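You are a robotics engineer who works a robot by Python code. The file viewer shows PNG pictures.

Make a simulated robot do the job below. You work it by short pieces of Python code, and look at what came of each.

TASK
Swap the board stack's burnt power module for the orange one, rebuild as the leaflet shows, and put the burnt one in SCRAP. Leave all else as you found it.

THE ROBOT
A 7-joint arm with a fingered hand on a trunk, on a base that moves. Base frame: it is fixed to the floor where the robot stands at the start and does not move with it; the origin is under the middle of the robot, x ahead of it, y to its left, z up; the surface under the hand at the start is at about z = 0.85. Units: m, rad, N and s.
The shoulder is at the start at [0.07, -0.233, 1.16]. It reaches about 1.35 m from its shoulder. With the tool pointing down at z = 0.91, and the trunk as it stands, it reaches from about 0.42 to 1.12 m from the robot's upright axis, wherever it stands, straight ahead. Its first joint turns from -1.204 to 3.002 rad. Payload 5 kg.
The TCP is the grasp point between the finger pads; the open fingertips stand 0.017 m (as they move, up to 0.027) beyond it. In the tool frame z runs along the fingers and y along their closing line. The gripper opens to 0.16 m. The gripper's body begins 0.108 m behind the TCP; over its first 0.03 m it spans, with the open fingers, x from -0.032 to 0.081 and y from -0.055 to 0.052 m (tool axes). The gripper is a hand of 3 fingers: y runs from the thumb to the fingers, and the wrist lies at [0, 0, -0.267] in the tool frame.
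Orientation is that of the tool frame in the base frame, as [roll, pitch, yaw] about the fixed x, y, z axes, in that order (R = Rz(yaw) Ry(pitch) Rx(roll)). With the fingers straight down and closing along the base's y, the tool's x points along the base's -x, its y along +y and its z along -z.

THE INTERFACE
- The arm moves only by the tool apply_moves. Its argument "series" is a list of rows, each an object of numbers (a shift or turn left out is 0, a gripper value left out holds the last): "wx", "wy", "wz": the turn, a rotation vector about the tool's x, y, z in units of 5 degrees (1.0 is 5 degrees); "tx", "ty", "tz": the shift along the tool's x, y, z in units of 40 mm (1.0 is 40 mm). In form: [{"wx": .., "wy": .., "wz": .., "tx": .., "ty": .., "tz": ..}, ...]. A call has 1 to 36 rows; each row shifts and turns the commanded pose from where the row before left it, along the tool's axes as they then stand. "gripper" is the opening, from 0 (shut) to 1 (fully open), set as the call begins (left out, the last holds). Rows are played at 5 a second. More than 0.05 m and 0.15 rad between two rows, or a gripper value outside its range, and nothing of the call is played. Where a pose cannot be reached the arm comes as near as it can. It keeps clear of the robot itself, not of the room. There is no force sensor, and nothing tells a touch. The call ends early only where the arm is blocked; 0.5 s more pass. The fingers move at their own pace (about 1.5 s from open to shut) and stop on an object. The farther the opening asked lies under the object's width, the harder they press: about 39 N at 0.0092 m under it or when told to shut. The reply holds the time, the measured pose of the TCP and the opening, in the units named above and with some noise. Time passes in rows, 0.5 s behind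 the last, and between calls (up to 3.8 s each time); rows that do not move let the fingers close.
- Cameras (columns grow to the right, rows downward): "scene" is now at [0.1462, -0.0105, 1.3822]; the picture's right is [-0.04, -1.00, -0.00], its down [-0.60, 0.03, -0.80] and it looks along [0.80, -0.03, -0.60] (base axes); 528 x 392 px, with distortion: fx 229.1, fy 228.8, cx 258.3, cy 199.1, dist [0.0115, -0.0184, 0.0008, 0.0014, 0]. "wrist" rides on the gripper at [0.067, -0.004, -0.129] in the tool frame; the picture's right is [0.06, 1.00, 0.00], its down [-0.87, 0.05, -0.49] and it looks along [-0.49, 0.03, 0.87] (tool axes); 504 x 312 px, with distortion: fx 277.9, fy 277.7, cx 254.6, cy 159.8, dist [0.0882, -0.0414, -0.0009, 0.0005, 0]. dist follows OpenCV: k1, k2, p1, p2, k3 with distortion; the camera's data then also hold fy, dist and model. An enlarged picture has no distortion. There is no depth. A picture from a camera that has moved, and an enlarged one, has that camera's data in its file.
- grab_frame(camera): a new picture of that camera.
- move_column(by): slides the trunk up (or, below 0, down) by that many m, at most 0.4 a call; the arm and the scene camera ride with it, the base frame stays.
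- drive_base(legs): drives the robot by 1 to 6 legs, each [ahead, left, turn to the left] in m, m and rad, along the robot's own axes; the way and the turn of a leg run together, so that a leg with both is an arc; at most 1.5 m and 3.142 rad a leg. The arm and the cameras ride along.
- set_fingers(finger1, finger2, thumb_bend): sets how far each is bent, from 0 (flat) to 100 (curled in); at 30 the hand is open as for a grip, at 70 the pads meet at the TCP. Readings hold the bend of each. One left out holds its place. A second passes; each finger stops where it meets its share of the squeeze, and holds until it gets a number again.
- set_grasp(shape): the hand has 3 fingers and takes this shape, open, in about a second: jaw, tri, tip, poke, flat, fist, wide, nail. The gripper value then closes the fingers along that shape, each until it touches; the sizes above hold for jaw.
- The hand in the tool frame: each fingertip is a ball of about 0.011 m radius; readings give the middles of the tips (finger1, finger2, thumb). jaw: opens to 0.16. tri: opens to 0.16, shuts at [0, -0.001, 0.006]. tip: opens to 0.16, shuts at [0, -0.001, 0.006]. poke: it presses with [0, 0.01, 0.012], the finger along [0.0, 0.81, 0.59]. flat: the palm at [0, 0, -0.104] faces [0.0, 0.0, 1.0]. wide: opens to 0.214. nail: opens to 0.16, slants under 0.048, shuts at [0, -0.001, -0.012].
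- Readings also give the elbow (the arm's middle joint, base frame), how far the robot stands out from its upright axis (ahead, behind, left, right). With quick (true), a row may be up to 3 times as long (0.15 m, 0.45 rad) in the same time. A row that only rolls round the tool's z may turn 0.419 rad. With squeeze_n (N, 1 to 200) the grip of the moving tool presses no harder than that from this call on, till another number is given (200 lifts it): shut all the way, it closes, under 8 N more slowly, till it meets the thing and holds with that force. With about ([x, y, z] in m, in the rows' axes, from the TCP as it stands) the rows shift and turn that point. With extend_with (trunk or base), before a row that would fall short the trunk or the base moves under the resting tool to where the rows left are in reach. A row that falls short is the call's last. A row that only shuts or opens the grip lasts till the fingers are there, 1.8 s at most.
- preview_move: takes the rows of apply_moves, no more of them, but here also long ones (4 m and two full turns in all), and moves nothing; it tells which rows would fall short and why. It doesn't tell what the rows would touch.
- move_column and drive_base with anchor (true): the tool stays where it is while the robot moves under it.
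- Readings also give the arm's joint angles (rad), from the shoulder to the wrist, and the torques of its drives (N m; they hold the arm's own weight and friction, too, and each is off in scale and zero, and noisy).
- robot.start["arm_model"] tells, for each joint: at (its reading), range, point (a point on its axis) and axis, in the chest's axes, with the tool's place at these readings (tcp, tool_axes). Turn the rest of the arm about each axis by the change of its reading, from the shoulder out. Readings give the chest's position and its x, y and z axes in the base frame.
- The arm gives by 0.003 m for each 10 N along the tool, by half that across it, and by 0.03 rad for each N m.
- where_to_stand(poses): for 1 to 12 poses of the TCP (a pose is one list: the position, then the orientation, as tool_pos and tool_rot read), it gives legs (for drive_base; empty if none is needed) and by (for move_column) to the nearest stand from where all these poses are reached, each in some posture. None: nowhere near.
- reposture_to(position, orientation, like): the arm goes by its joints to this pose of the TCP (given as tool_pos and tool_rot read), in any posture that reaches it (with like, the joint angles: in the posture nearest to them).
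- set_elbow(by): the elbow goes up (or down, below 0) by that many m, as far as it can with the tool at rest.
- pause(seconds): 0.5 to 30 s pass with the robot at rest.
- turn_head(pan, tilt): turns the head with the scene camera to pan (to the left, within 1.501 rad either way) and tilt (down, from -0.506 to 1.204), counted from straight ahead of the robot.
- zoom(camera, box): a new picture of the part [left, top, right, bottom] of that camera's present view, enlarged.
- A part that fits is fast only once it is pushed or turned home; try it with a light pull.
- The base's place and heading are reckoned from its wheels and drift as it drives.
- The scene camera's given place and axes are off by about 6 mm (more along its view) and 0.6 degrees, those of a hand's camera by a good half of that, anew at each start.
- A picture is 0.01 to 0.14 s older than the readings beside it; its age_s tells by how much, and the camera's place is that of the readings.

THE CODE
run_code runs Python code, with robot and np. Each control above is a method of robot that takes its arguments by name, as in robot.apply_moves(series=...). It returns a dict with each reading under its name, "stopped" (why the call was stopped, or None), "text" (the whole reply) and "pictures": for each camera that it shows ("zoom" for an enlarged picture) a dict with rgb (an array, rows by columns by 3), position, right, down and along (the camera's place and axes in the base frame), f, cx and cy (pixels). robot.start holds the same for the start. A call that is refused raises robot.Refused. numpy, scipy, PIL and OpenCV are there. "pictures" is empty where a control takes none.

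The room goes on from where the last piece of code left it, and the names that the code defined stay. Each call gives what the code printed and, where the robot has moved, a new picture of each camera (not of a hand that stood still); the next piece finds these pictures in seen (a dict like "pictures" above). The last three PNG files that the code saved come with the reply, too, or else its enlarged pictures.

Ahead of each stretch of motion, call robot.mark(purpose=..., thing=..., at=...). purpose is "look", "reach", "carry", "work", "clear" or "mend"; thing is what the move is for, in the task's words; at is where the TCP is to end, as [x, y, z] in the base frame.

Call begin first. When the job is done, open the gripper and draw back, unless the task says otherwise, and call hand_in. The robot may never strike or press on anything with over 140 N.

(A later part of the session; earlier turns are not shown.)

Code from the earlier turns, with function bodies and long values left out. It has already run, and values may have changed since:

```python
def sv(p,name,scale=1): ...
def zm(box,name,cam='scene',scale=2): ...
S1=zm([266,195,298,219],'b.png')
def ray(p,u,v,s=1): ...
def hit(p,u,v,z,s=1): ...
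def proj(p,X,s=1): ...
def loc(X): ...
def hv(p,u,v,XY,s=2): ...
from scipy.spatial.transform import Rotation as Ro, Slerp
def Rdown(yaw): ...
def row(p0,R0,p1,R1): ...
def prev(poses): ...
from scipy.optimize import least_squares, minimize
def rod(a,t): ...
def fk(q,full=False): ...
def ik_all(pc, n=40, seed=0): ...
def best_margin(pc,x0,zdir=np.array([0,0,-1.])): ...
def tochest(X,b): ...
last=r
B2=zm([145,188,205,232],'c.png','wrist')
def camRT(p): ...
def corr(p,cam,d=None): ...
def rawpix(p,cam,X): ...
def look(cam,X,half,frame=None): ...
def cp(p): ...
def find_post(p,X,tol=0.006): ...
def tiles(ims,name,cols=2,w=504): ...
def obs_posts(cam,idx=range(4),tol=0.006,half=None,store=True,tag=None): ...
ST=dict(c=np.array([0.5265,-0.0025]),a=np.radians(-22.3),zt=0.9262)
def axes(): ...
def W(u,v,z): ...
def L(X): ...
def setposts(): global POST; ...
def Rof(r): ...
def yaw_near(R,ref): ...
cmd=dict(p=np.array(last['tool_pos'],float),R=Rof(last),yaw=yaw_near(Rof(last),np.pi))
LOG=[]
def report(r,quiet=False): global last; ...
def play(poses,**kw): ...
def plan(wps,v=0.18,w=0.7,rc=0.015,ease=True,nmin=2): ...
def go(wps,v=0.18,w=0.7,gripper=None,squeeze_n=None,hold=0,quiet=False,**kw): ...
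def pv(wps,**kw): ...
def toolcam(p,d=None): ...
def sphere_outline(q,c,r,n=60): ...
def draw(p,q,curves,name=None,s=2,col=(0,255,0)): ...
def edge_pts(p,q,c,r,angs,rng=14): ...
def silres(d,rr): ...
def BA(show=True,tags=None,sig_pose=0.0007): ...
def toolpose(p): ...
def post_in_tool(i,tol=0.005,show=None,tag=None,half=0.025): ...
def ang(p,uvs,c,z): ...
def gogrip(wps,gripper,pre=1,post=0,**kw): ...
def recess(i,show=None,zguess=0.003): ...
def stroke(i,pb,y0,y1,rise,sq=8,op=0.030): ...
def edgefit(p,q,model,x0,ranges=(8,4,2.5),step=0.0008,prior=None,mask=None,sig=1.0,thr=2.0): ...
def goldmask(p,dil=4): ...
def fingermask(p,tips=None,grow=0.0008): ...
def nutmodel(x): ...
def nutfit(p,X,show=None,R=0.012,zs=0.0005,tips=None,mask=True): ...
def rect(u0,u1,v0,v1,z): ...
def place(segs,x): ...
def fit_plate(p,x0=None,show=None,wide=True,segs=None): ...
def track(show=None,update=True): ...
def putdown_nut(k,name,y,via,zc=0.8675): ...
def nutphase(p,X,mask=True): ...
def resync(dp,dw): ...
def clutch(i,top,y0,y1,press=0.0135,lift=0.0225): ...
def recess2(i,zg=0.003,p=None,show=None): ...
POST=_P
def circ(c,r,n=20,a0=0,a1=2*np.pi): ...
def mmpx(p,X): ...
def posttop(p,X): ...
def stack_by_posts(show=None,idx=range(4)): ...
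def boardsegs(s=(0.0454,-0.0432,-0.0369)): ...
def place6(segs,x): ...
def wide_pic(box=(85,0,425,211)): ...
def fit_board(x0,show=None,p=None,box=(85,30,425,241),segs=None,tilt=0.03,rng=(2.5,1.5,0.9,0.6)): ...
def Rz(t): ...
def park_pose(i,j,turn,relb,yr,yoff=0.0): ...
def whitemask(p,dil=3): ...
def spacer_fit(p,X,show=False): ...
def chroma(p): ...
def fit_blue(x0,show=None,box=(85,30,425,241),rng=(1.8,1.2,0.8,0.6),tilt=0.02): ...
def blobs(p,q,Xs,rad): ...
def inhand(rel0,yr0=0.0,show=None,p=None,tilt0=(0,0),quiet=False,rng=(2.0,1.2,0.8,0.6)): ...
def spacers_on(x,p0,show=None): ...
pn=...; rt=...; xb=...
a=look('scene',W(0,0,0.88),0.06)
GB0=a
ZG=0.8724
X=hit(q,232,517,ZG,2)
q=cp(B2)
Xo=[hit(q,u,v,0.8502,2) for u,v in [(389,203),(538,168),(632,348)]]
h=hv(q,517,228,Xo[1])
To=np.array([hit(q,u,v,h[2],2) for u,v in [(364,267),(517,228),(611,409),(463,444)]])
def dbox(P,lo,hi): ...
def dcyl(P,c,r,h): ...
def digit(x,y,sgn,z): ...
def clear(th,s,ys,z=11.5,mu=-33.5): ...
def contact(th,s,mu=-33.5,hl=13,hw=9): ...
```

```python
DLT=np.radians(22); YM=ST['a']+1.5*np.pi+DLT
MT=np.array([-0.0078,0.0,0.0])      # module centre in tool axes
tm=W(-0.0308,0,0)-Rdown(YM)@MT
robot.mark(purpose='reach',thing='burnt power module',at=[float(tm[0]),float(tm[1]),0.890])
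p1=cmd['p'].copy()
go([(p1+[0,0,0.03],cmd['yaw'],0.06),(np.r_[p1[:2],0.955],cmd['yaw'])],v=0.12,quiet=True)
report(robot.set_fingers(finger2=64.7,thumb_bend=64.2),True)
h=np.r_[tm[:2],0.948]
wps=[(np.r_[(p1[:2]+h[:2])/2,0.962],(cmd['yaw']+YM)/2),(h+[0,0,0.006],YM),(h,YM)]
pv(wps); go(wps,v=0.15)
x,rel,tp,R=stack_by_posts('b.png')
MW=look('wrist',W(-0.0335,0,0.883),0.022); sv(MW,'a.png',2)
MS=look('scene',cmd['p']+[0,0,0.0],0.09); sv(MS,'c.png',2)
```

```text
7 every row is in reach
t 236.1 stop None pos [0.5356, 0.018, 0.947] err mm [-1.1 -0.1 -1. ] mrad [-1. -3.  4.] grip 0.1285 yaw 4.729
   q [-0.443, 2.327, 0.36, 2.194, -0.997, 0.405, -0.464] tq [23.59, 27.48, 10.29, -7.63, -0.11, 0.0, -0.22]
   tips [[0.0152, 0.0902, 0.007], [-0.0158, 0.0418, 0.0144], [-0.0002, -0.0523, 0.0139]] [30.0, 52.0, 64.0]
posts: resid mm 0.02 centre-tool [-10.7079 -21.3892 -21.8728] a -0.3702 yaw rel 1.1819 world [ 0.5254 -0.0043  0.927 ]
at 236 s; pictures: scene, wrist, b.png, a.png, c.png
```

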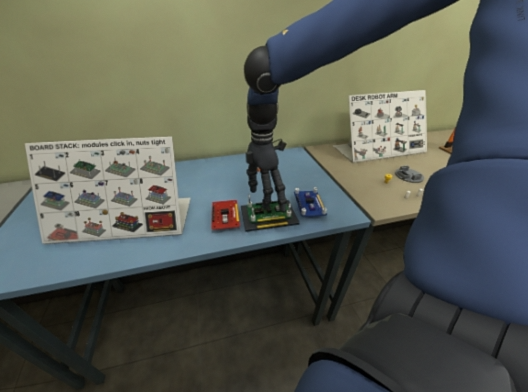

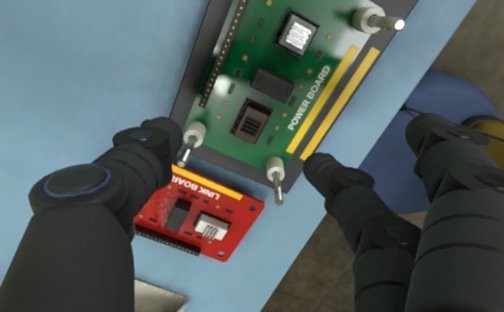

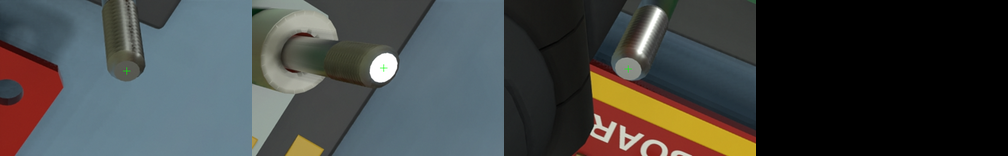

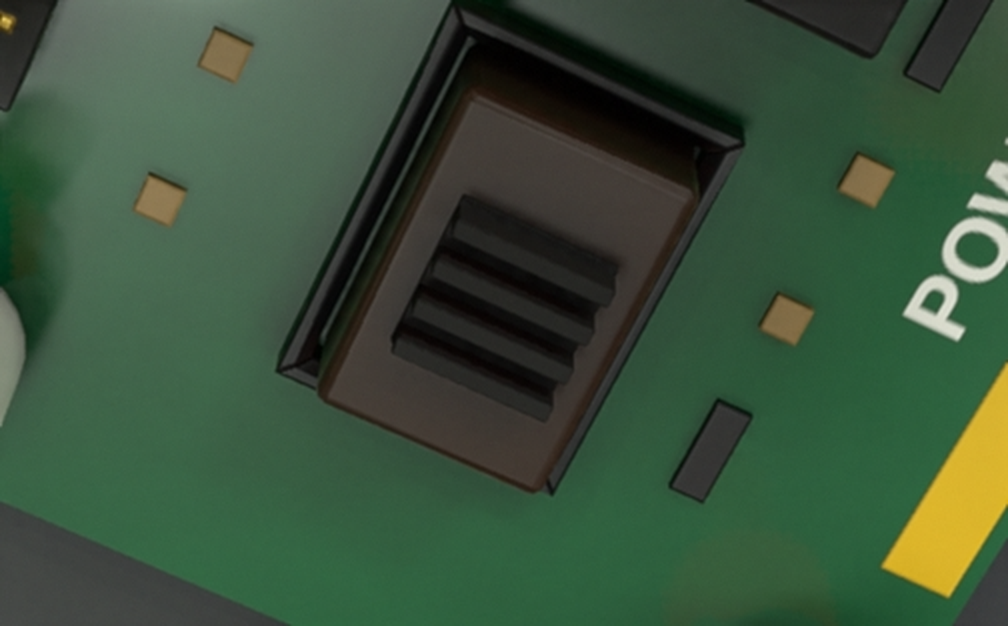

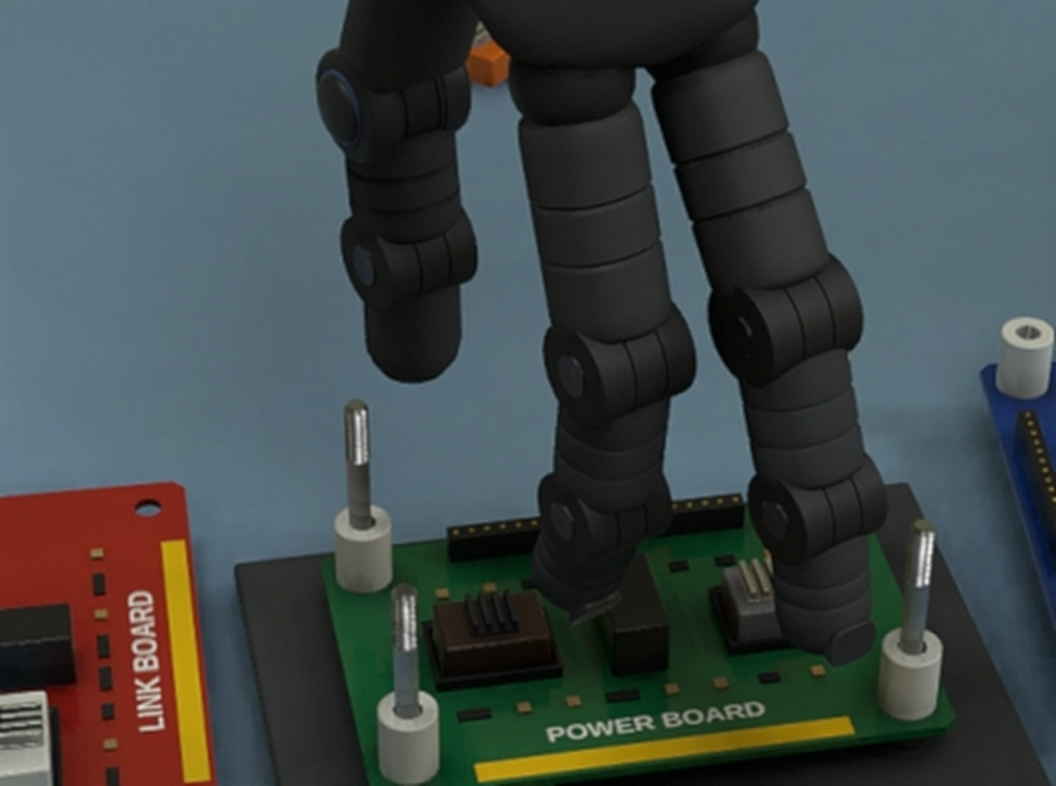

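```python
for l in LOG[-3:]: print(l['t'],l['fingertips'],l['bend'],l['grip_width'],l['shape'])
r=robot.set_fingers(finger2=64.7,thumb_bend=64.2); report(r); print(r['text'][:400])
```

```text
232.7 [[0.0152, 0.0902, 0.007], [-0.015, 0.0912, 0.0072], [0.0003, -0.0921, 0.005]] [30.0, 30.0, 30.0] 0.16 tip
233.9 [[0.0152, 0.0902, 0.007], [-0.0145, 0.0738, 0.0117], [0.0005, -0.0734, 0.0125]] [30.0, 37.0, 30.0] 0.1509 fingers
236.1 [[0.0152, 0.0902, 0.007], [-0.0158, 0.0418, 0.0144], [-0.0002, -0.0523, 0.0139]] [30.0, 52.0, 64.0] 0.1285 fingers
t 237.1 stop None pos [0.5356, 0.0184, 0.947] err mm [-1.1  0.3 -1. ] mrad [-1. -3.  4.] grip 0.1261 yaw 4.729
   q [-0.443, 2.325, 0.36, 2.194, -0.997, 0.405, -0.464] tq [23.52, 26.68, 10.24, -7.67, -0.2, -0.05, -0.25]
   tips [[0.0152, 0.0902, 0.007], [-0.0158, 0.0418, 0.0144], [0.0, -0.0499, 0.014]] [30.0, 52.0, 65.0]
t: 237.1
tool_pos: [0.5356, 0.0184, 0.947]
tool_rot: [-3.139, -0.001, -1.55]
grip_width: 0.1261
shape: fingers
bend: [30.0, 52.0, 65.0]
fingertips: [[0.0152, 0.0902, 0.007], [-0.0158, 0.0418, 0.0144], [0.0, -0.0499, 0.014]]
joint angles: [-0.443, 2.325, 0.36, 2.194, -0.997, 0.405, -0.464]
joint torques: [23.52, 26.68, 10.24, -7.67, -0.2, -0.05, -0.25]
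elbow: [0.2292, -0.2266, 1.5021]
trunk travel
at 237 s; pictures: scene, wrist
```

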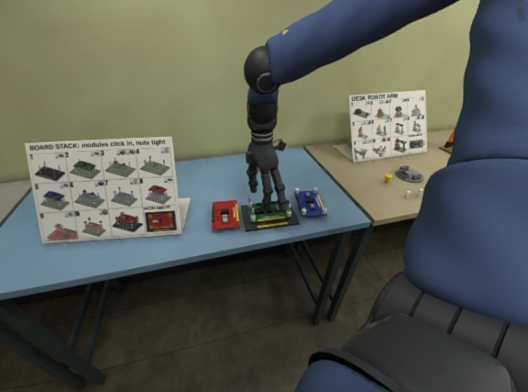

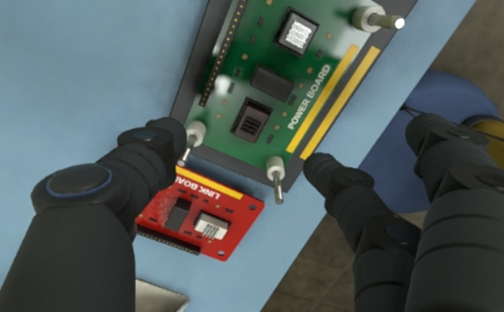

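```python
robot.mark(purpose='mend',thing='pinch for the burnt power module',at=[float(x) for x in cmd['p']])
r=gogrip([],gripper=0.021/0.16,squeeze_n=15); print(r['shape'])
r=report(robot.set_fingers(finger1=38)); print(r['shape'])
MS=look('scene',cmd['p']+[0,0,0.0],0.09); sv(MS,'c.png',2)
```

```text
t 239.6 stop None pos [0.5356, 0.0184, 0.9469] err mm [-1.1  0.3 -1.1] mrad [-1. -3.  4.] grip 0.0221 yaw 4.729
   q [-0.443, 2.325, 0.36, 2.194, -0.997, 0.405, -0.464] tq [24.15, 26.39, 10.13, -7.78, -0.24, -0.09, -0.21]
   tips [[0.016, 0.0237, 0.0056], [-0.0153, 0.0214, 0.006], [-0.0002, -0.0222, 0.0048]] [63.0, 65.0, 65.0]
tip
t 240.9 stop None pos [0.5356, 0.0184, 0.9469] err mm [-1.1  0.3 -1.1] mrad [-1. -3.  4.] grip 0.0685 yaw 4.729
   q [-0.443, 2.325, 0.36, 2.194, -0.997, 0.405, -0.464] tq [23.85, 26.48, 9.99, -7.9, -0.18, -0.07, -0.24]
   tips [[0.0149, 0.0593, 0.0095], [-0.0153, 0.0214, 0.006], [0.0003, -0.0223, 0.0037]] [45.0, 65.0, 64.0]
fingers
at 241 s; pictures: scene, wrist, c.png
```

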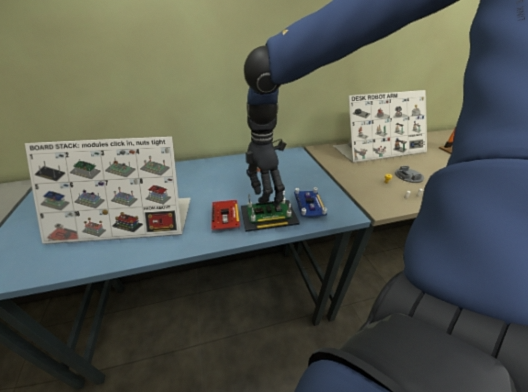

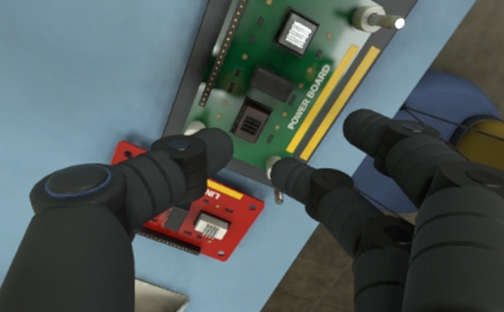

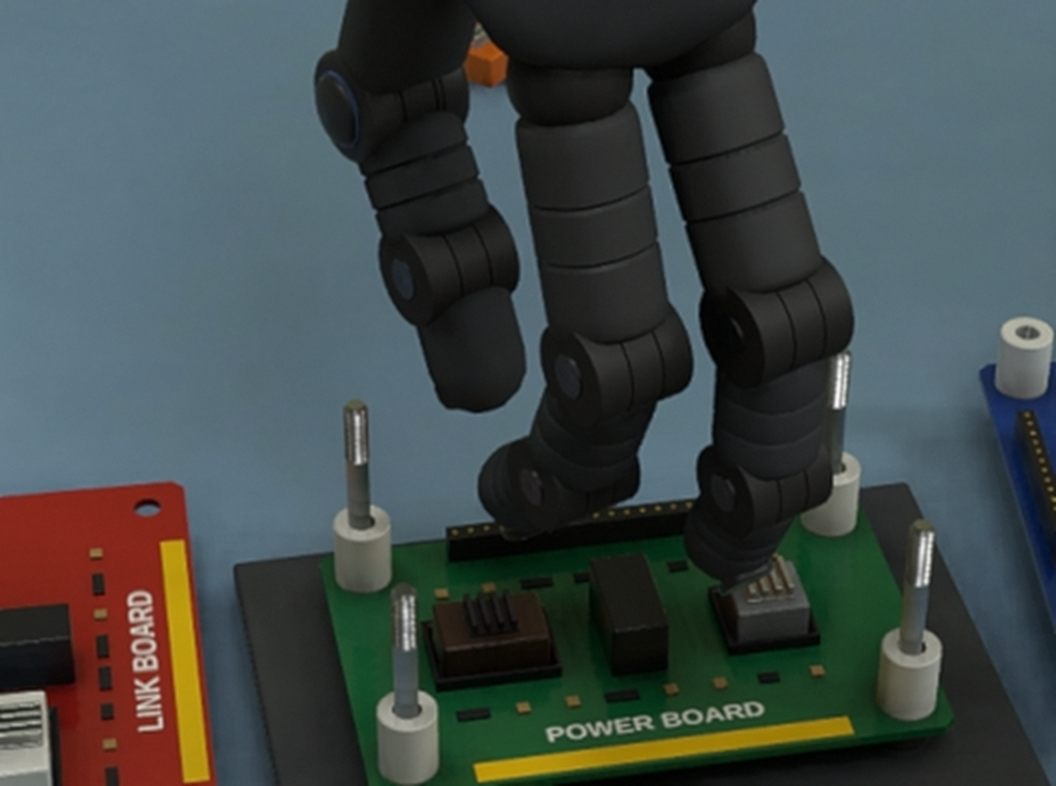

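```python
r=report(robot.set_fingers(finger1=30))
x,rel,tp,R=stack_by_posts(idx=(1,))if False else (x,rel,tp,R)
TW=robot.zoom(camera='wrist',box=[20,105,250,247])['pictures']['zoom']; TW['cam']='wrist'; sv(TW,'a.png',2)
MS=look('scene',cmd['p']+[0,0,0.0],0.09); sv(MS,'c.png',2)
q=cp(MW); a=x[2]; Ub=np.array([np.sin(a),-np.cos(a)]); Vb=np.array([np.cos(a),np.sin(a)]); zg=x[3]-0.0545
lc=lambda X:np.round([(X[:2]-x[:2])@Ub*1000,(X[:2]-x[:2])@Vb*1000],2)
for z in (0.003,0.004): print('socket',z,[lc(hit(q,u,v,zg+z,2)) for u,v in [(456,8),(745,143),(553,494),(277,370)]],'inner',[lc(hit(q,u,v,zg+z,2)) for u,v in [(466,28),(722,146),(295,362)]])
for z in (0.010,0.011,0.012): print('top',z,[lc(hit(q,u,v,zg+z,2)) for u,v in [(473,92),(698,196),(539,493),(321,398)]])
```

```text
t 242.2 stop None pos [0.5356, 0.0184, 0.947] err mm [-1.1  0.3 -1. ] mrad [-1. -3.  4.] grip 0.086 yaw 4.729
   q [-0.443, 2.325, 0.36, 2.194, -0.997, 0.405, -0.464] tq [23.71, 26.52, 10.15, -7.54, -0.26, -0.04, -0.21]
   tips [[0.0148, 0.0778, 0.0075], [-0.0153, 0.0214, 0.006], [0.0003, -0.0223, 0.0037]] [36.0, 65.0, 64.0]
socket 0.003 [array([-18.85,  11.  ]), array([-18.71, -11.57]), array([-49.52, -11.44]), array([-49.34,  11.31])] inner [array([-19.83,   9.77]), array([-19.62, -10.2 ]), array([-48.17,  10.38])]
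socket 0.004 [array([-18.56,  11.1 ]), array([-18.42, -11.35]), array([-49.09, -11.23]), array([-48.91,  11.41])] inner [array([-19.54,   9.88]), array([-19.33, -10.  ]), array([-47.74,  10.48])]
top 0.01 [array([-21.61,   8.19]), array([-21.52,  -8.96]), array([-46.84,  -9.02]), array([-46.9,   8.3])]
top 0.011 [array([-21.3 ,   8.31]), array([-21.21,  -8.75]), array([-46.4 ,  -8.81]), array([-46.46,   8.42])]
top 0.012 [array([-20.99,   8.42]), array([-20.89,  -8.55]), array([-45.96,  -8.61]), array([-46.02,   8.54])]
at 242 s; pictures: scene, wrist, a.png, c.png
```

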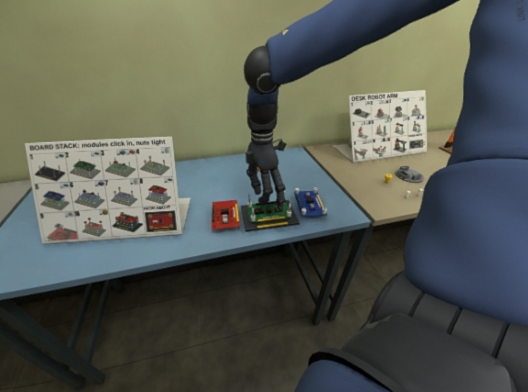

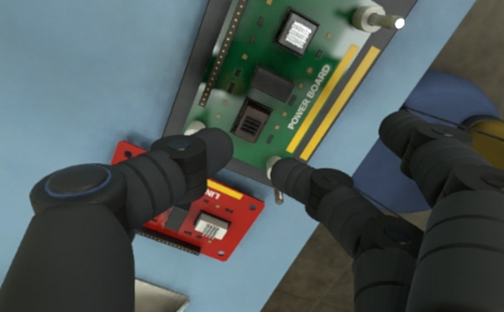

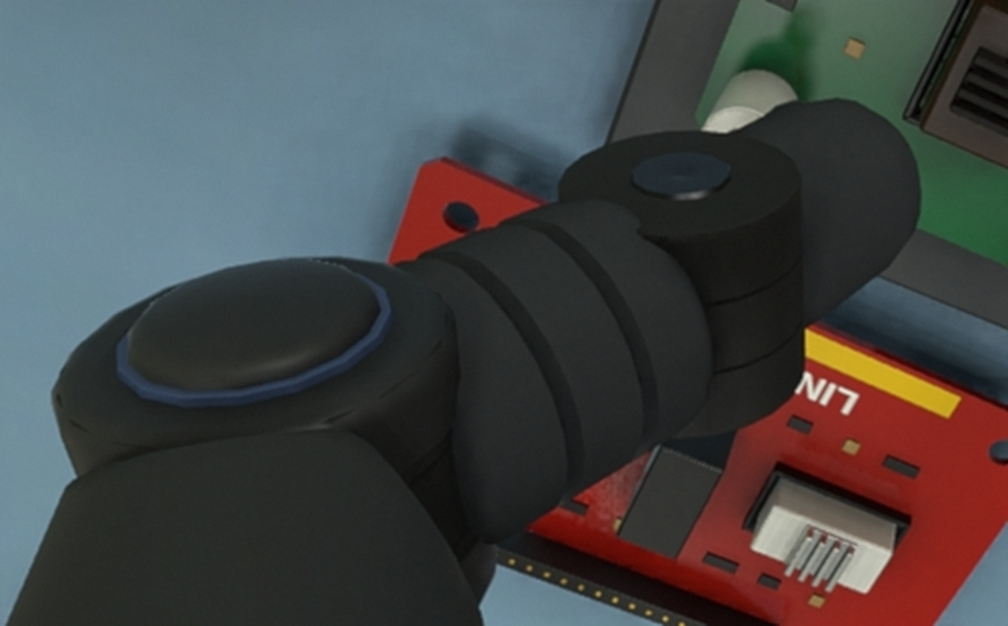

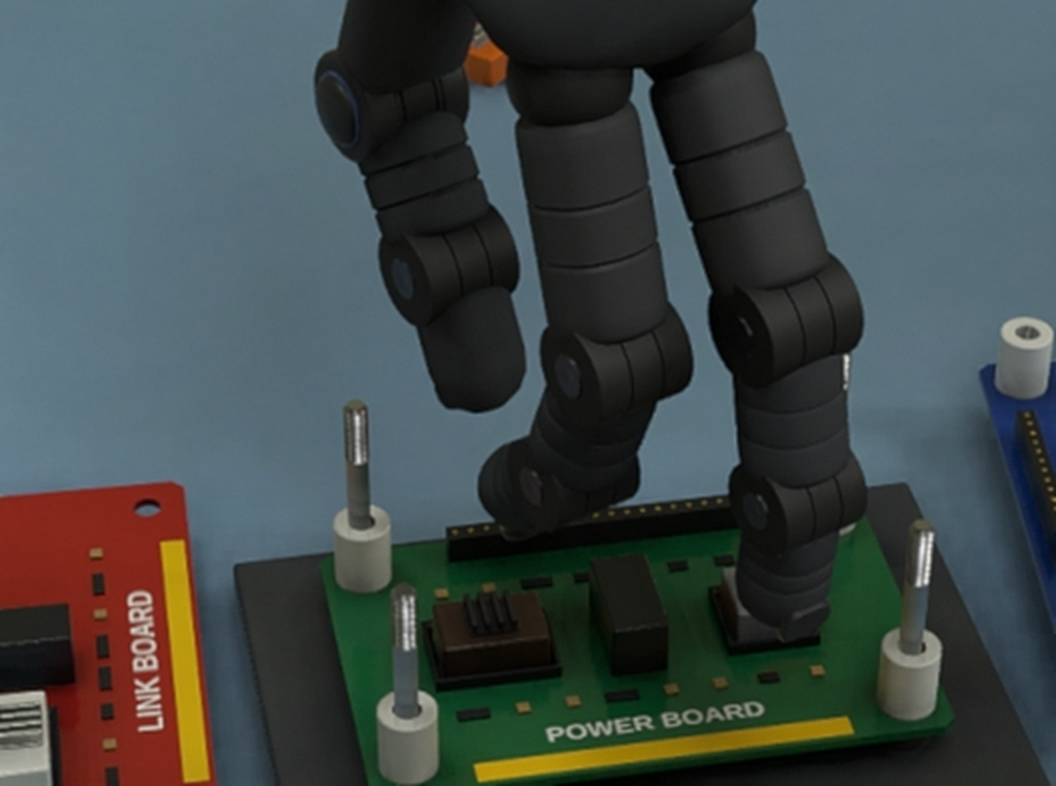

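```python
fr=robot.grab_frame(camera='wrist')['pictures']['wrist']; tp,R=toolpose(fr)
x,rel,tp,R=stack_by_posts(idx=(1,)) if False else (x,rel,tp,R)
tpt=np.r_[ST['c'],0.9269]-rel   # tool place in the stack's reference
qs=cp(MS); qw=toolcam(TW)
for nm,us,uw in [('DIP',(402,275),(681,175)),('PIP ring',(337,107),(254,333))]:
    s=least_squares(lambda v:np.r_[proj(qs,tpt+R@np.array([-v[0],v[1],v[2]]),2)-us,(proj(qw,np.array([v[0],v[1],v[2]]),2)-uw)/3],[0.013,-0.04,-0.02],x_scale=0.001); print(nm,s.x*1000,s.fun)
tipc=np.array(last['fingertips'][2]); print('tip',tipc*1000,proj(qs,tpt+R@tipc,2))
for dl in (22,18):
  for du in (0,2,3,4):
    y=ST['a']+1.5*np.pi+np.radians(dl); Rr=Rdown(y); t=W(-0.034+du*1e-3,0,0.890)-Rr@MT
    print(dl,du,'BL post in tool',(Rr.T@(POST[3]-t))*1000,'FL post',(Rr.T@(POST[0]-t))*1000)
```

```text
DIP [ 12.9033 -33.511  -18.2118] [-0.3735  0.2173  0.0886  0.5574]
PIP ring [ 14.5451 -57.8375 -51.5329] [ 0.0556 -0.0458 -0.0042 -0.0716]
tip [  0.3 -22.3   3.7] [476.4351 357.5729]
22 0 BL post in tool [-18.7955 -42.1912 -36.8769] FL post [-45.018   22.7117 -36.8769]
22 2 BL post in tool [-20.6499 -42.9404 -36.8769] FL post [-46.8724  21.9625 -36.8769]
22 3 BL post in tool [-21.5771 -43.315  -36.8769] FL post [-47.7996  21.5878 -36.8769]
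22 4 BL post in tool [-22.5043 -43.6896 -36.8769] FL post [-48.7267  21.2132 -36.8769]
18 0 BL post in tool [-21.7119 -41.3214 -36.8769] FL post [-43.3431  25.2525 -36.8769]
18 2 BL post in tool [-23.614  -41.9395 -36.8769] FL post [-45.2452  24.6345 -36.8769]
18 3 BL post in tool [-24.565  -42.2485 -36.8769] FL post [-46.1962  24.3255 -36.8769]
18 4 BL post in tool [-25.5161 -42.5575 -36.8769] FL post [-47.1473  24.0165 -36.8769]
at 242 s; pictures: none, as the robot has not moved
```

```python
ST['a']=-0.369; setposts(); U_,V_=axes()
YM=cmd['yaw']+0.012
want=W(-0.0326,-0.0003,0.9269-0.0545+0.0170)-Rdown(YM)@MT
pb=cmd['p']+(want-(np.r_[ST['c'],0.9269]-rel))+[0,0,-0.0003]; print(want,pb)
go([(np.r_[pb[:2],0.935],YM),(pb+[0,0,0.012],YM),(pb+[0,0,0.002],YM,0.025)],v=0.06)
x,rel,tp,R=stack_by_posts('b.png',idx=(0,1,2))
MW=look('wrist',W(-0.034,0,0.883),0.028); sv(MW,'a.png',2)
MS=look('scene',W(-0.034,0,0.895),0.05); sv(MS,'c.png',2)
```

```text
[0.5372 0.0199 0.8894] [0.5377 0.0195 0.8883]
t 244.0 stop None pos [0.5377, 0.0176, 0.8911] err mm [ 0.  -1.9  0.8] mrad [-2. -1.  0.] grip 0.0989 yaw 4.741
   q [-0.543, 2.311, 0.354, 2.199, -0.953, 0.309, -0.463] tq [26.09, 25.0, 9.95, -6.18, -0.11, -0.14, -0.18]
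   tips [[0.0151, 0.0912, 0.0064], [-0.0153, 0.0214, 0.006], [0.0003, -0.0223, 0.0037]] [30.0, 65.0, 64.0]
posts: resid mm 0.00 centre-tool [-11.9278 -21.9474  35.0373] a -0.3689 yaw rel 1.1730 world [ 0.5247 -0.0039  0.926 ]
at 244 s; pictures: scene, wrist, b.png, a.png, c.png
```

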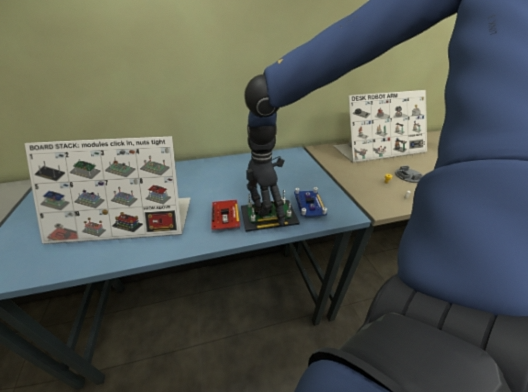

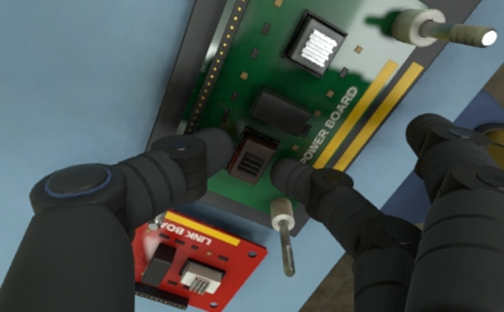

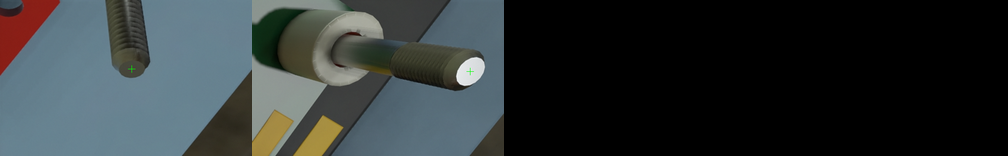

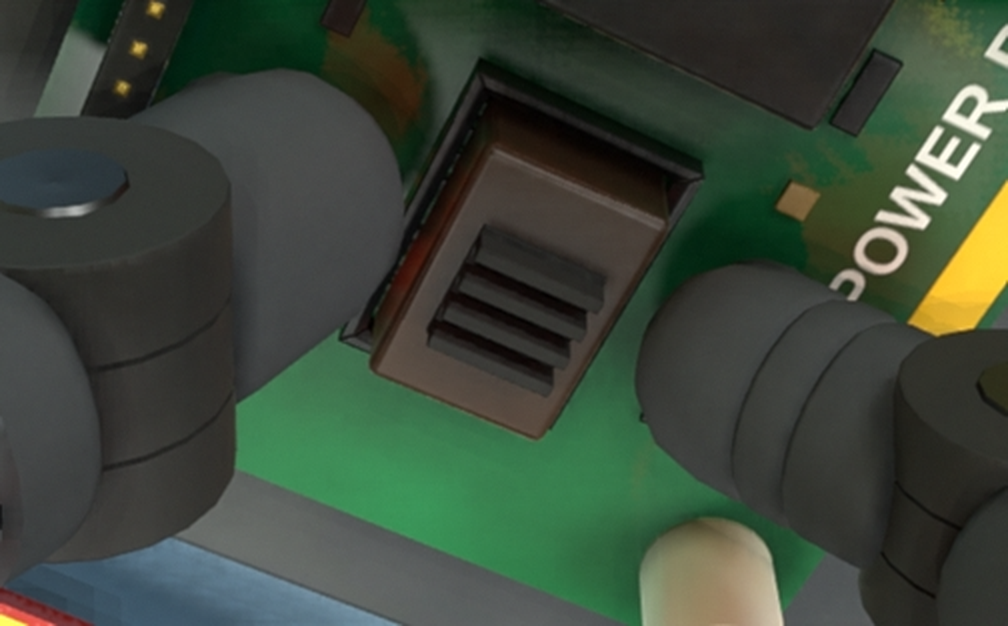

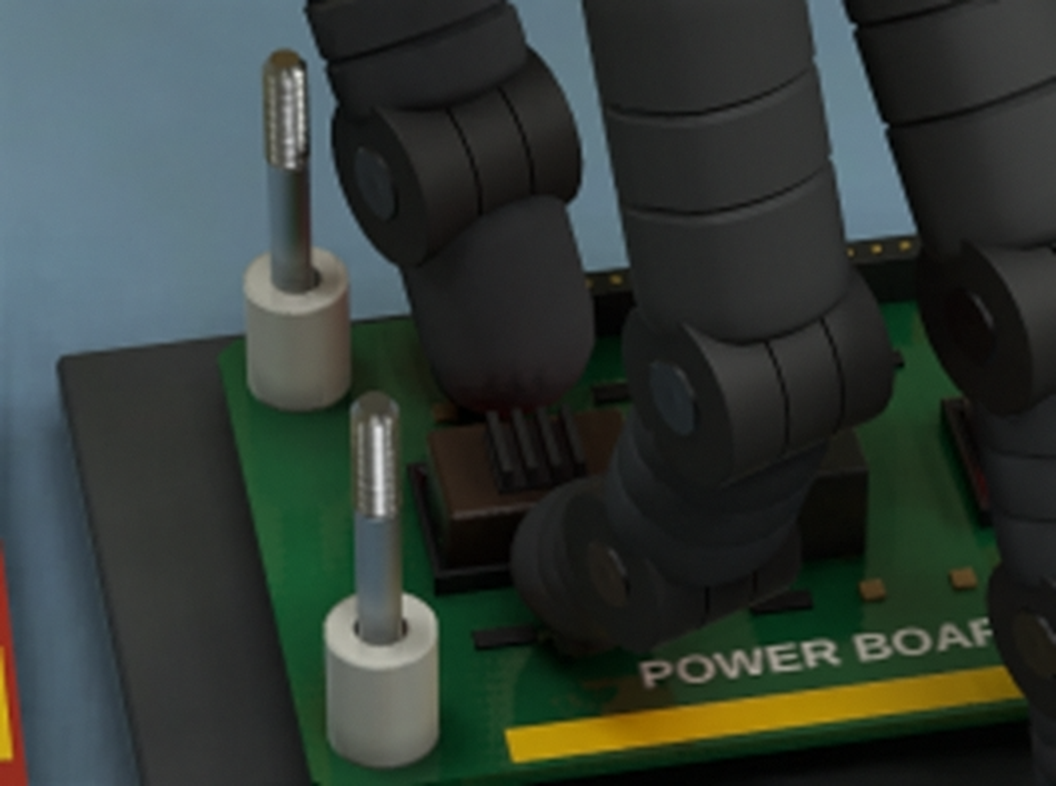

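```python
MSEG=rect(-0.01265,0.01265,-0.0086,0.0086,0)
def modfit(p,x0,show=None,zs=0.0003,tilt=0.003,rng=(1.5,0.9,0.5,0.35),mask=True,segs=None):
    """top face of a module: x0 = cx, cy, a, z"""
    q=cp(p); mm=mmpx(p,[x0[0],x0[1],x0[3]]); segs=segs or MSEG
    x,res,n=edgefit(p,q,lambda y:place6(segs,y),np.r_[x0[:4],0,0],ranges=[k*mm for k in rng],step=0.0004,prior=lambda y:[(y[3]-x0[3])/zs,y[4]/tilt,y[5]/tilt],mask=fingermask(p,grow=0.0006) if (mask and p['cam']=='wrist') else None,thr=1.0)
    if show: draw(p,q,[list(s) for s in place6(segs,x)],show)
    tp,R=toolpose(p); rel=np.r_[x[:2],x[3]]-tp; yr=(x[2]-np.arctan2(R[1,0],R[0,0])+np.pi/2)%np.pi-np.pi/2
    print('module: fit %.2f n %d'%(res,n),'centre-tool',rel*1000,'in tool',R.T@rel*1000,'yaw rel %.4f'%yr,'a %.4f'%x[2],'tilt',x[4:6]*1000)
    return x,rel,yr
mc=place([(-0.0341,-0.0003,0.0103-0.0545)],x)[0]
xm,relm,yr=modfit(MW,np.r_[mc[:2],x[2],mc[2]],zs=0.00005)
go([(cmd['p']+[0,0,-0.0027],cmd['yaw'])],v=0.012)
x,rel,tp,R=stack_by_posts(idx=(0,1))
report(robot.set_fingers(finger2=70,thumb_bend=70))
x,rel,tp,R=stack_by_posts(idx=(0,1))
MW=look('wrist',W(-0.034,0,0.883),0.028); mc=place([(-0.0341,-0.0003,0.0103-0.0545)],x)[0]
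xm,relm,yr=modfit(MW,np.r_[mc[:2],x[2],mc[2]],'a.png',zs=0.00005)
MS=look('scene',W(-0.034,0,0.895),0.05); sv(MS,'c.png',2)
```

```text
module: fit 0.20 n 209 centre-tool [-0.1022  8.7492 -6.4241] in tool [-8.7642 -0.1492  6.4027] yaw rel 1.1794 a -0.3625 tilt [ 0.6506 -9.6745]
t 244.7 stop None pos [0.5384, 0.018, 0.8914] err mm [ 0.7 -1.5  3.8] mrad [-1. -2.  0.] grip 0.0987 yaw 4.741
   q [-0.545, 2.311, 0.354, 2.199, -0.949, 0.307, -0.463] tq [21.89, 23.87, 7.95, -5.9, -0.06, -0.35, -0.25]
   tips [[0.0153, 0.0902, 0.006], [-0.0153, 0.0214, 0.006], [0.0003, -0.0223, 0.0037]] [30.0, 65.0, 64.0]
posts: resid mm 0.00 centre-tool [-11.9107 -22.8761  35.4945] a -0.3674 yaw rel 1.1730 world [ 0.5246 -0.0029  0.9268]
t 245.7 stop None pos [0.5394, 0.0192, 0.8925] err mm [ 1.7 -0.3  4.9] mrad [  0. -12.   2.] grip 0.0956 yaw 4.741
   q [-0.541, 2.309, 0.354, 2.199, -0.949, 0.305, -0.463] tq [19.22, 24.29, 6.45, -4.65, -0.4, 0.1, -0.19]
   tips [[0.0153, 0.0902, 0.006], [-0.0157, 0.0177, 0.0082], [0.0009, -0.018, 0.006]] [30.0, 66.0, 68.0]
posts: resid mm 0.00 centre-tool [-12.8456 -22.919   33.6435] a -0.3703 yaw rel 1.1715 world [ 0.526  -0.0039  0.9258]
module: fit 0.21 n 117 centre-tool [ -0.9892   9.24   -10.5512] in tool [-9.2812  0.8085 10.5304] yaw rel 1.1859 a -0.3559 tilt [-0.8368 29.8003]
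at 246 s; pictures: scene, wrist, a.png, c.png
```

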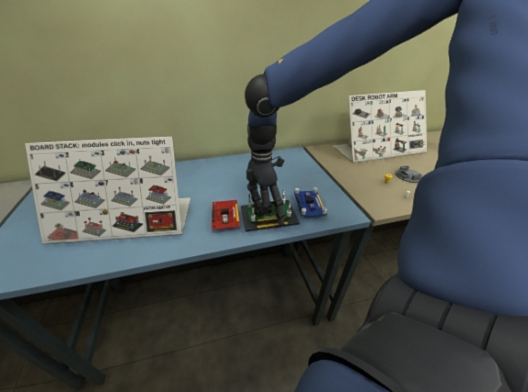

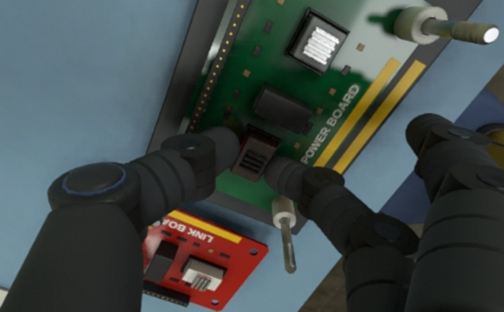

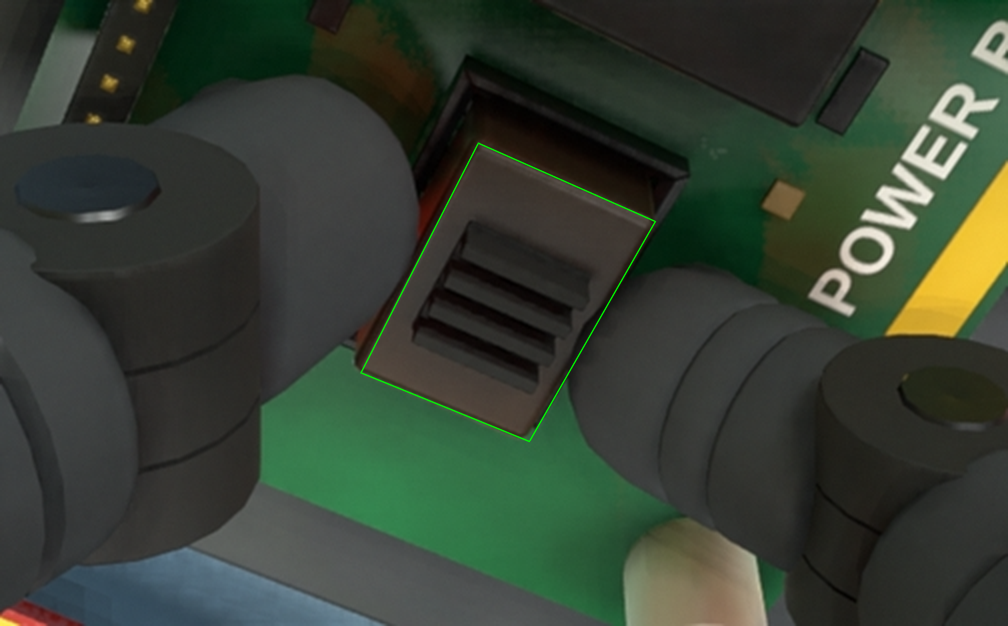

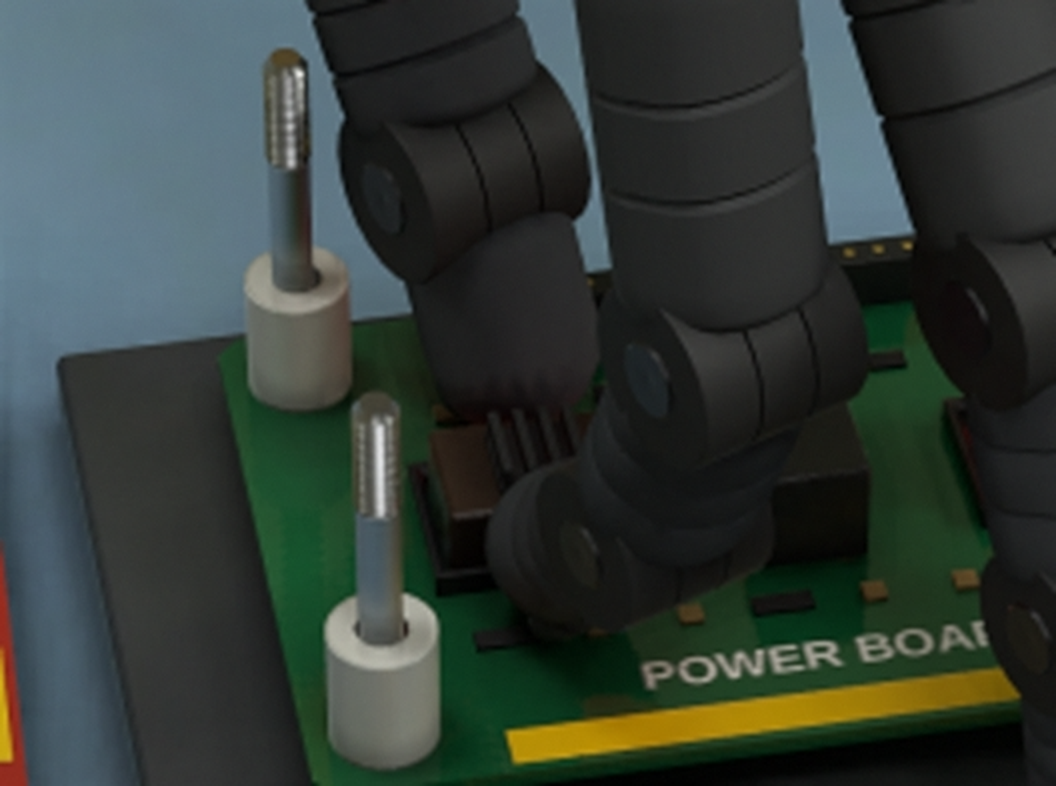

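```python
cmd['tilt']=0.0
def Rt(yaw,tilt): return Rdown(yaw)@Ro.from_rotvec([tilt,0,0]).as_matrix()
def plan(wps,v=0.18,w=0.7,ease=True,nmin=2,tilt=None):
    """flowing path through waypoints (p,yaw[,v[,tilt]])"""
    t0=cmd['tilt']; P=[np.r_[cmd['p'],cmd['yaw'],t0]]; vs=[]
    for x in wps:
        t0=x[3] if len(x)>3 else t0; P.append(np.r_[x[0],x[1],t0]); vs.append(x[2] if len(x)>2 and x[2] else v)
    T=[max(np.linalg.norm((P[i+1]-P[i])[:3])/vs[i],abs(P[i+1][3]-P[i][3])/w,abs(P[i+1][4]-P[i][4])/0.25,1e-4) for i in range(len(wps))]
    tt=np.r_[0,np.cumsum(T)]; P=np.array(P); pad=0.2 if ease else 0.0
    n=max(nmin,int(np.ceil((tt[-1]+pad)/0.2))); k=(n*0.2-pad)/tt[-1]; out=[]
    for j in range(1,n+1):
        ts=(j*0.2-np.linspace(0,pad,9))/k
        x=np.array([np.interp(ts,tt,P[:,c]).mean() for c in range(5)]); out.append((x[:3],x[3],Rt(x[3],x[4]),x[4]))
    return out
_play=play
def play(poses,**kw):
    poses=[ps if len(ps)>2 else (ps[0],ps[1],Rt(ps[1],cmd['tilt'])) for ps in poses]
    r=_play(poses,**kw)
    if len(poses[-1])>3: cmd['tilt']=float(poses[-1][3])
    return r
def pv(wps,**kw):
    ps=plan(wps,**kw); r=prev([(x[0],x[2]) for x in ps]); print(len(ps),r['text'].split('\n')[0])
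TL=-0.06; piv=np.array([-0.0157,0.0177,0.008])
pb=cmd['p']+Rdown(cmd['yaw'])@piv-Rt(cmd['yaw'],TL)@piv+[0,0,0.0028]
go([(pb,cmd['yaw'],0.01,TL)],hold=3)
x,rel,tp,R=stack_by_posts(idx=(0,1))
def tips_on_board():
    out=[]
    for c in last['fingertips'][1:]:
        d=R@np.array(c)-rel; out.append(np.round([d@U_*1000,d@V_*1000,d[2]*1000+54.5],1))
    print('finger, thumb (u,v,height) mm',out)
tips_on_board()
MW=look('wrist',W(-0.034,0,0.883),0.028); sv(MW,'a.png',2)
MS=look('scene',W(-0.034,0,0.895),0.05); sv(MS,'c.png',2)
```

```text
t 247.4 stop None pos [0.5385, 0.019, 0.8932] err mm [ 0.4 -0.5  3.8] mrad [-1. -6.  4.] grip 0.0961 yaw 4.741
   q [-0.564, 2.339, 0.361, 2.161, -0.962, 0.38, -0.48] tq [22.02, 23.71, 7.72, -4.68, 0.45, -0.07, -0.18]
   tips [[0.0153, 0.0902, 0.006], [-0.0157, 0.0156, 0.0098], [0.0001, -0.0204, 0.0066]] [30.0, 66.0, 68.0]
posts: resid mm 0.00 centre-tool [-12.7487 -23.2491  32.0779] a -0.3684 yaw rel 1.1687 world [ 0.5247 -0.0031  0.9261]
finger, thumb (u,v,height) mm [array([-34.4, -17.5,  13.5]), array([-34. ,  21.9,  14.7])]
at 247 s; pictures: scene, wrist, a.png, c.png
```

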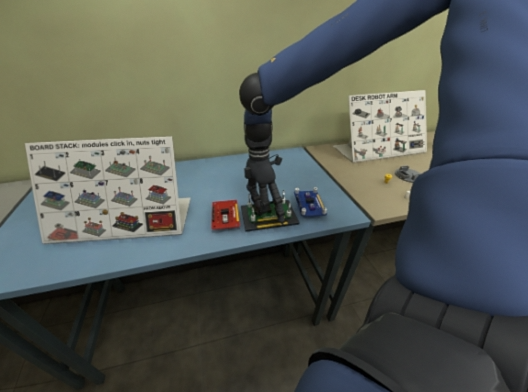

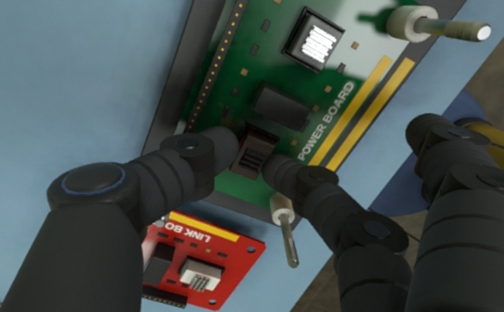

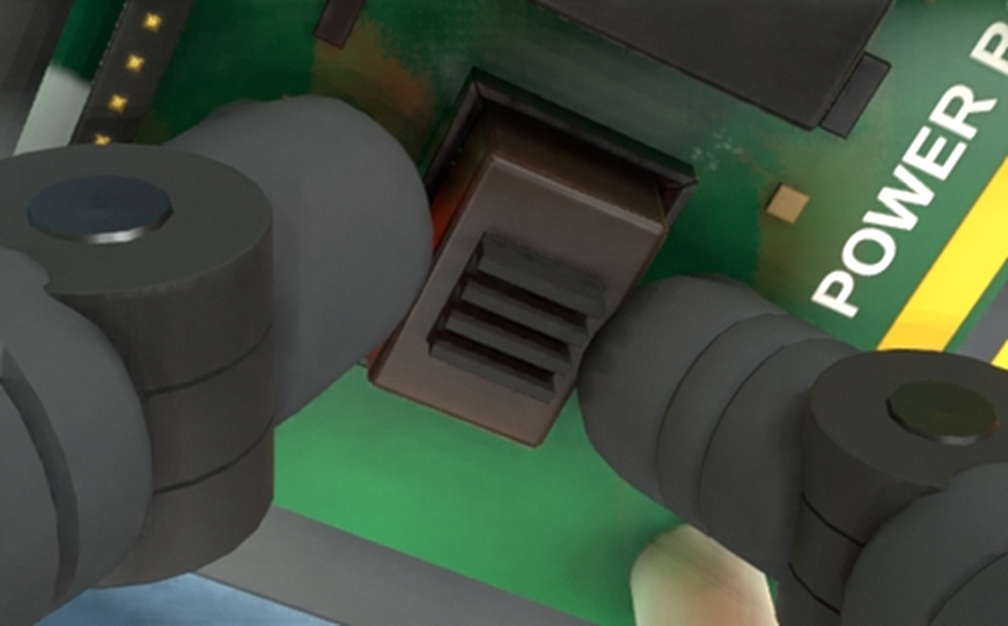

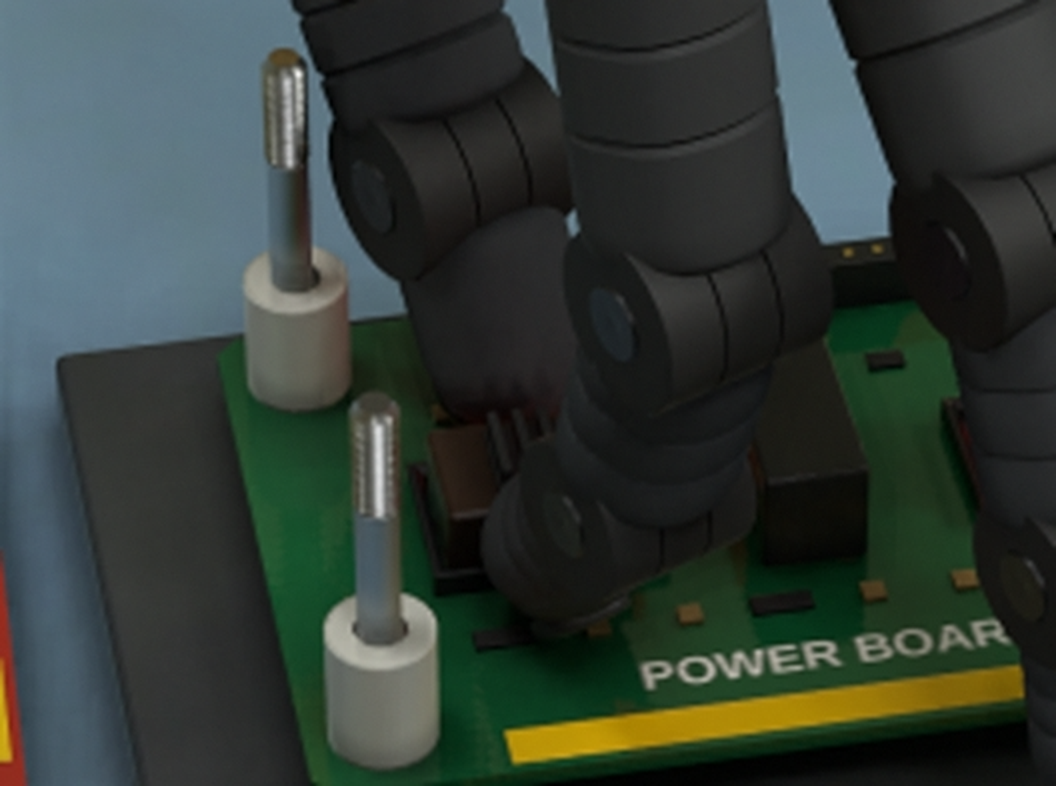

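```python
go([(cmd['p']+[0,0,0.0025],cmd['yaw'],0.01)],squeeze_n=28)
x,rel,tp,R=stack_by_posts(idx=(0,1)); tips_on_board()
report(robot.set_fingers(finger2=72,thumb_bend=73))
x,rel,tp,R=stack_by_posts(idx=(0,1)); tips_on_board()
MW=look('wrist',W(-0.034,0,0.883),0.028); sv(MW,'a.png',2)
MS=look('scene',W(-0.034,0,0.895),0.05); sv(MS,'c.png',2)
```

```text
t 248.5 stop None pos [0.538, 0.019, 0.8936] err mm [-0.1 -0.5  1.7] mrad [ 1. -2.  5.] grip 0.0965 yaw 4.741
   q [-0.562, 2.339, 0.361, 2.161, -0.963, 0.384, -0.482] tq [24.23, 23.38, 8.36, -6.43, 0.07, -0.41, -0.15]
   tips [[0.0153, 0.0902, 0.006], [-0.0157, 0.0156, 0.0098], [0.0001, -0.0204, 0.0066]] [30.0, 66.0, 68.0]
posts: resid mm 0.00 centre-tool [-12.3659 -23.1953  31.5243] a -0.3685 yaw rel 1.1688 world [ 0.5249 -0.0031  0.9258]
finger, thumb (u,v,height) mm [array([-34.2, -17.8,  14.1]), array([-33.8,  21.6,  15.2])]
t 249.4 stop None pos [0.5401, 0.0189, 0.8929] err mm [ 2.  -0.6  1. ] mrad [ 1. -4.  5.] grip 0.0883 yaw 4.741
   q [-0.564, 2.339, 0.361, 2.161, -0.962, 0.382, -0.482] tq [23.21, 23.15, 7.34, -3.44, -1.13, 1.01, -0.18]
   tips [[0.0153, 0.0902, 0.006], [-0.0154, 0.0191, 0.0099], [-0.0007, -0.0119, 0.0051]] [30.0, 65.0, 70.0]
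posts: resid mm 0.00 centre-tool [-14.1444 -23.4512  32.159 ] a -0.3676 yaw rel 1.1698 world [ 0.5252 -0.0027  0.9251]
finger, thumb (u,v,height) mm [array([-33.5, -19.4,  13.6]), array([-32.2,  15.1,  16.6])]
at 249 s; pictures: scene, wrist, a.png, c.png
```

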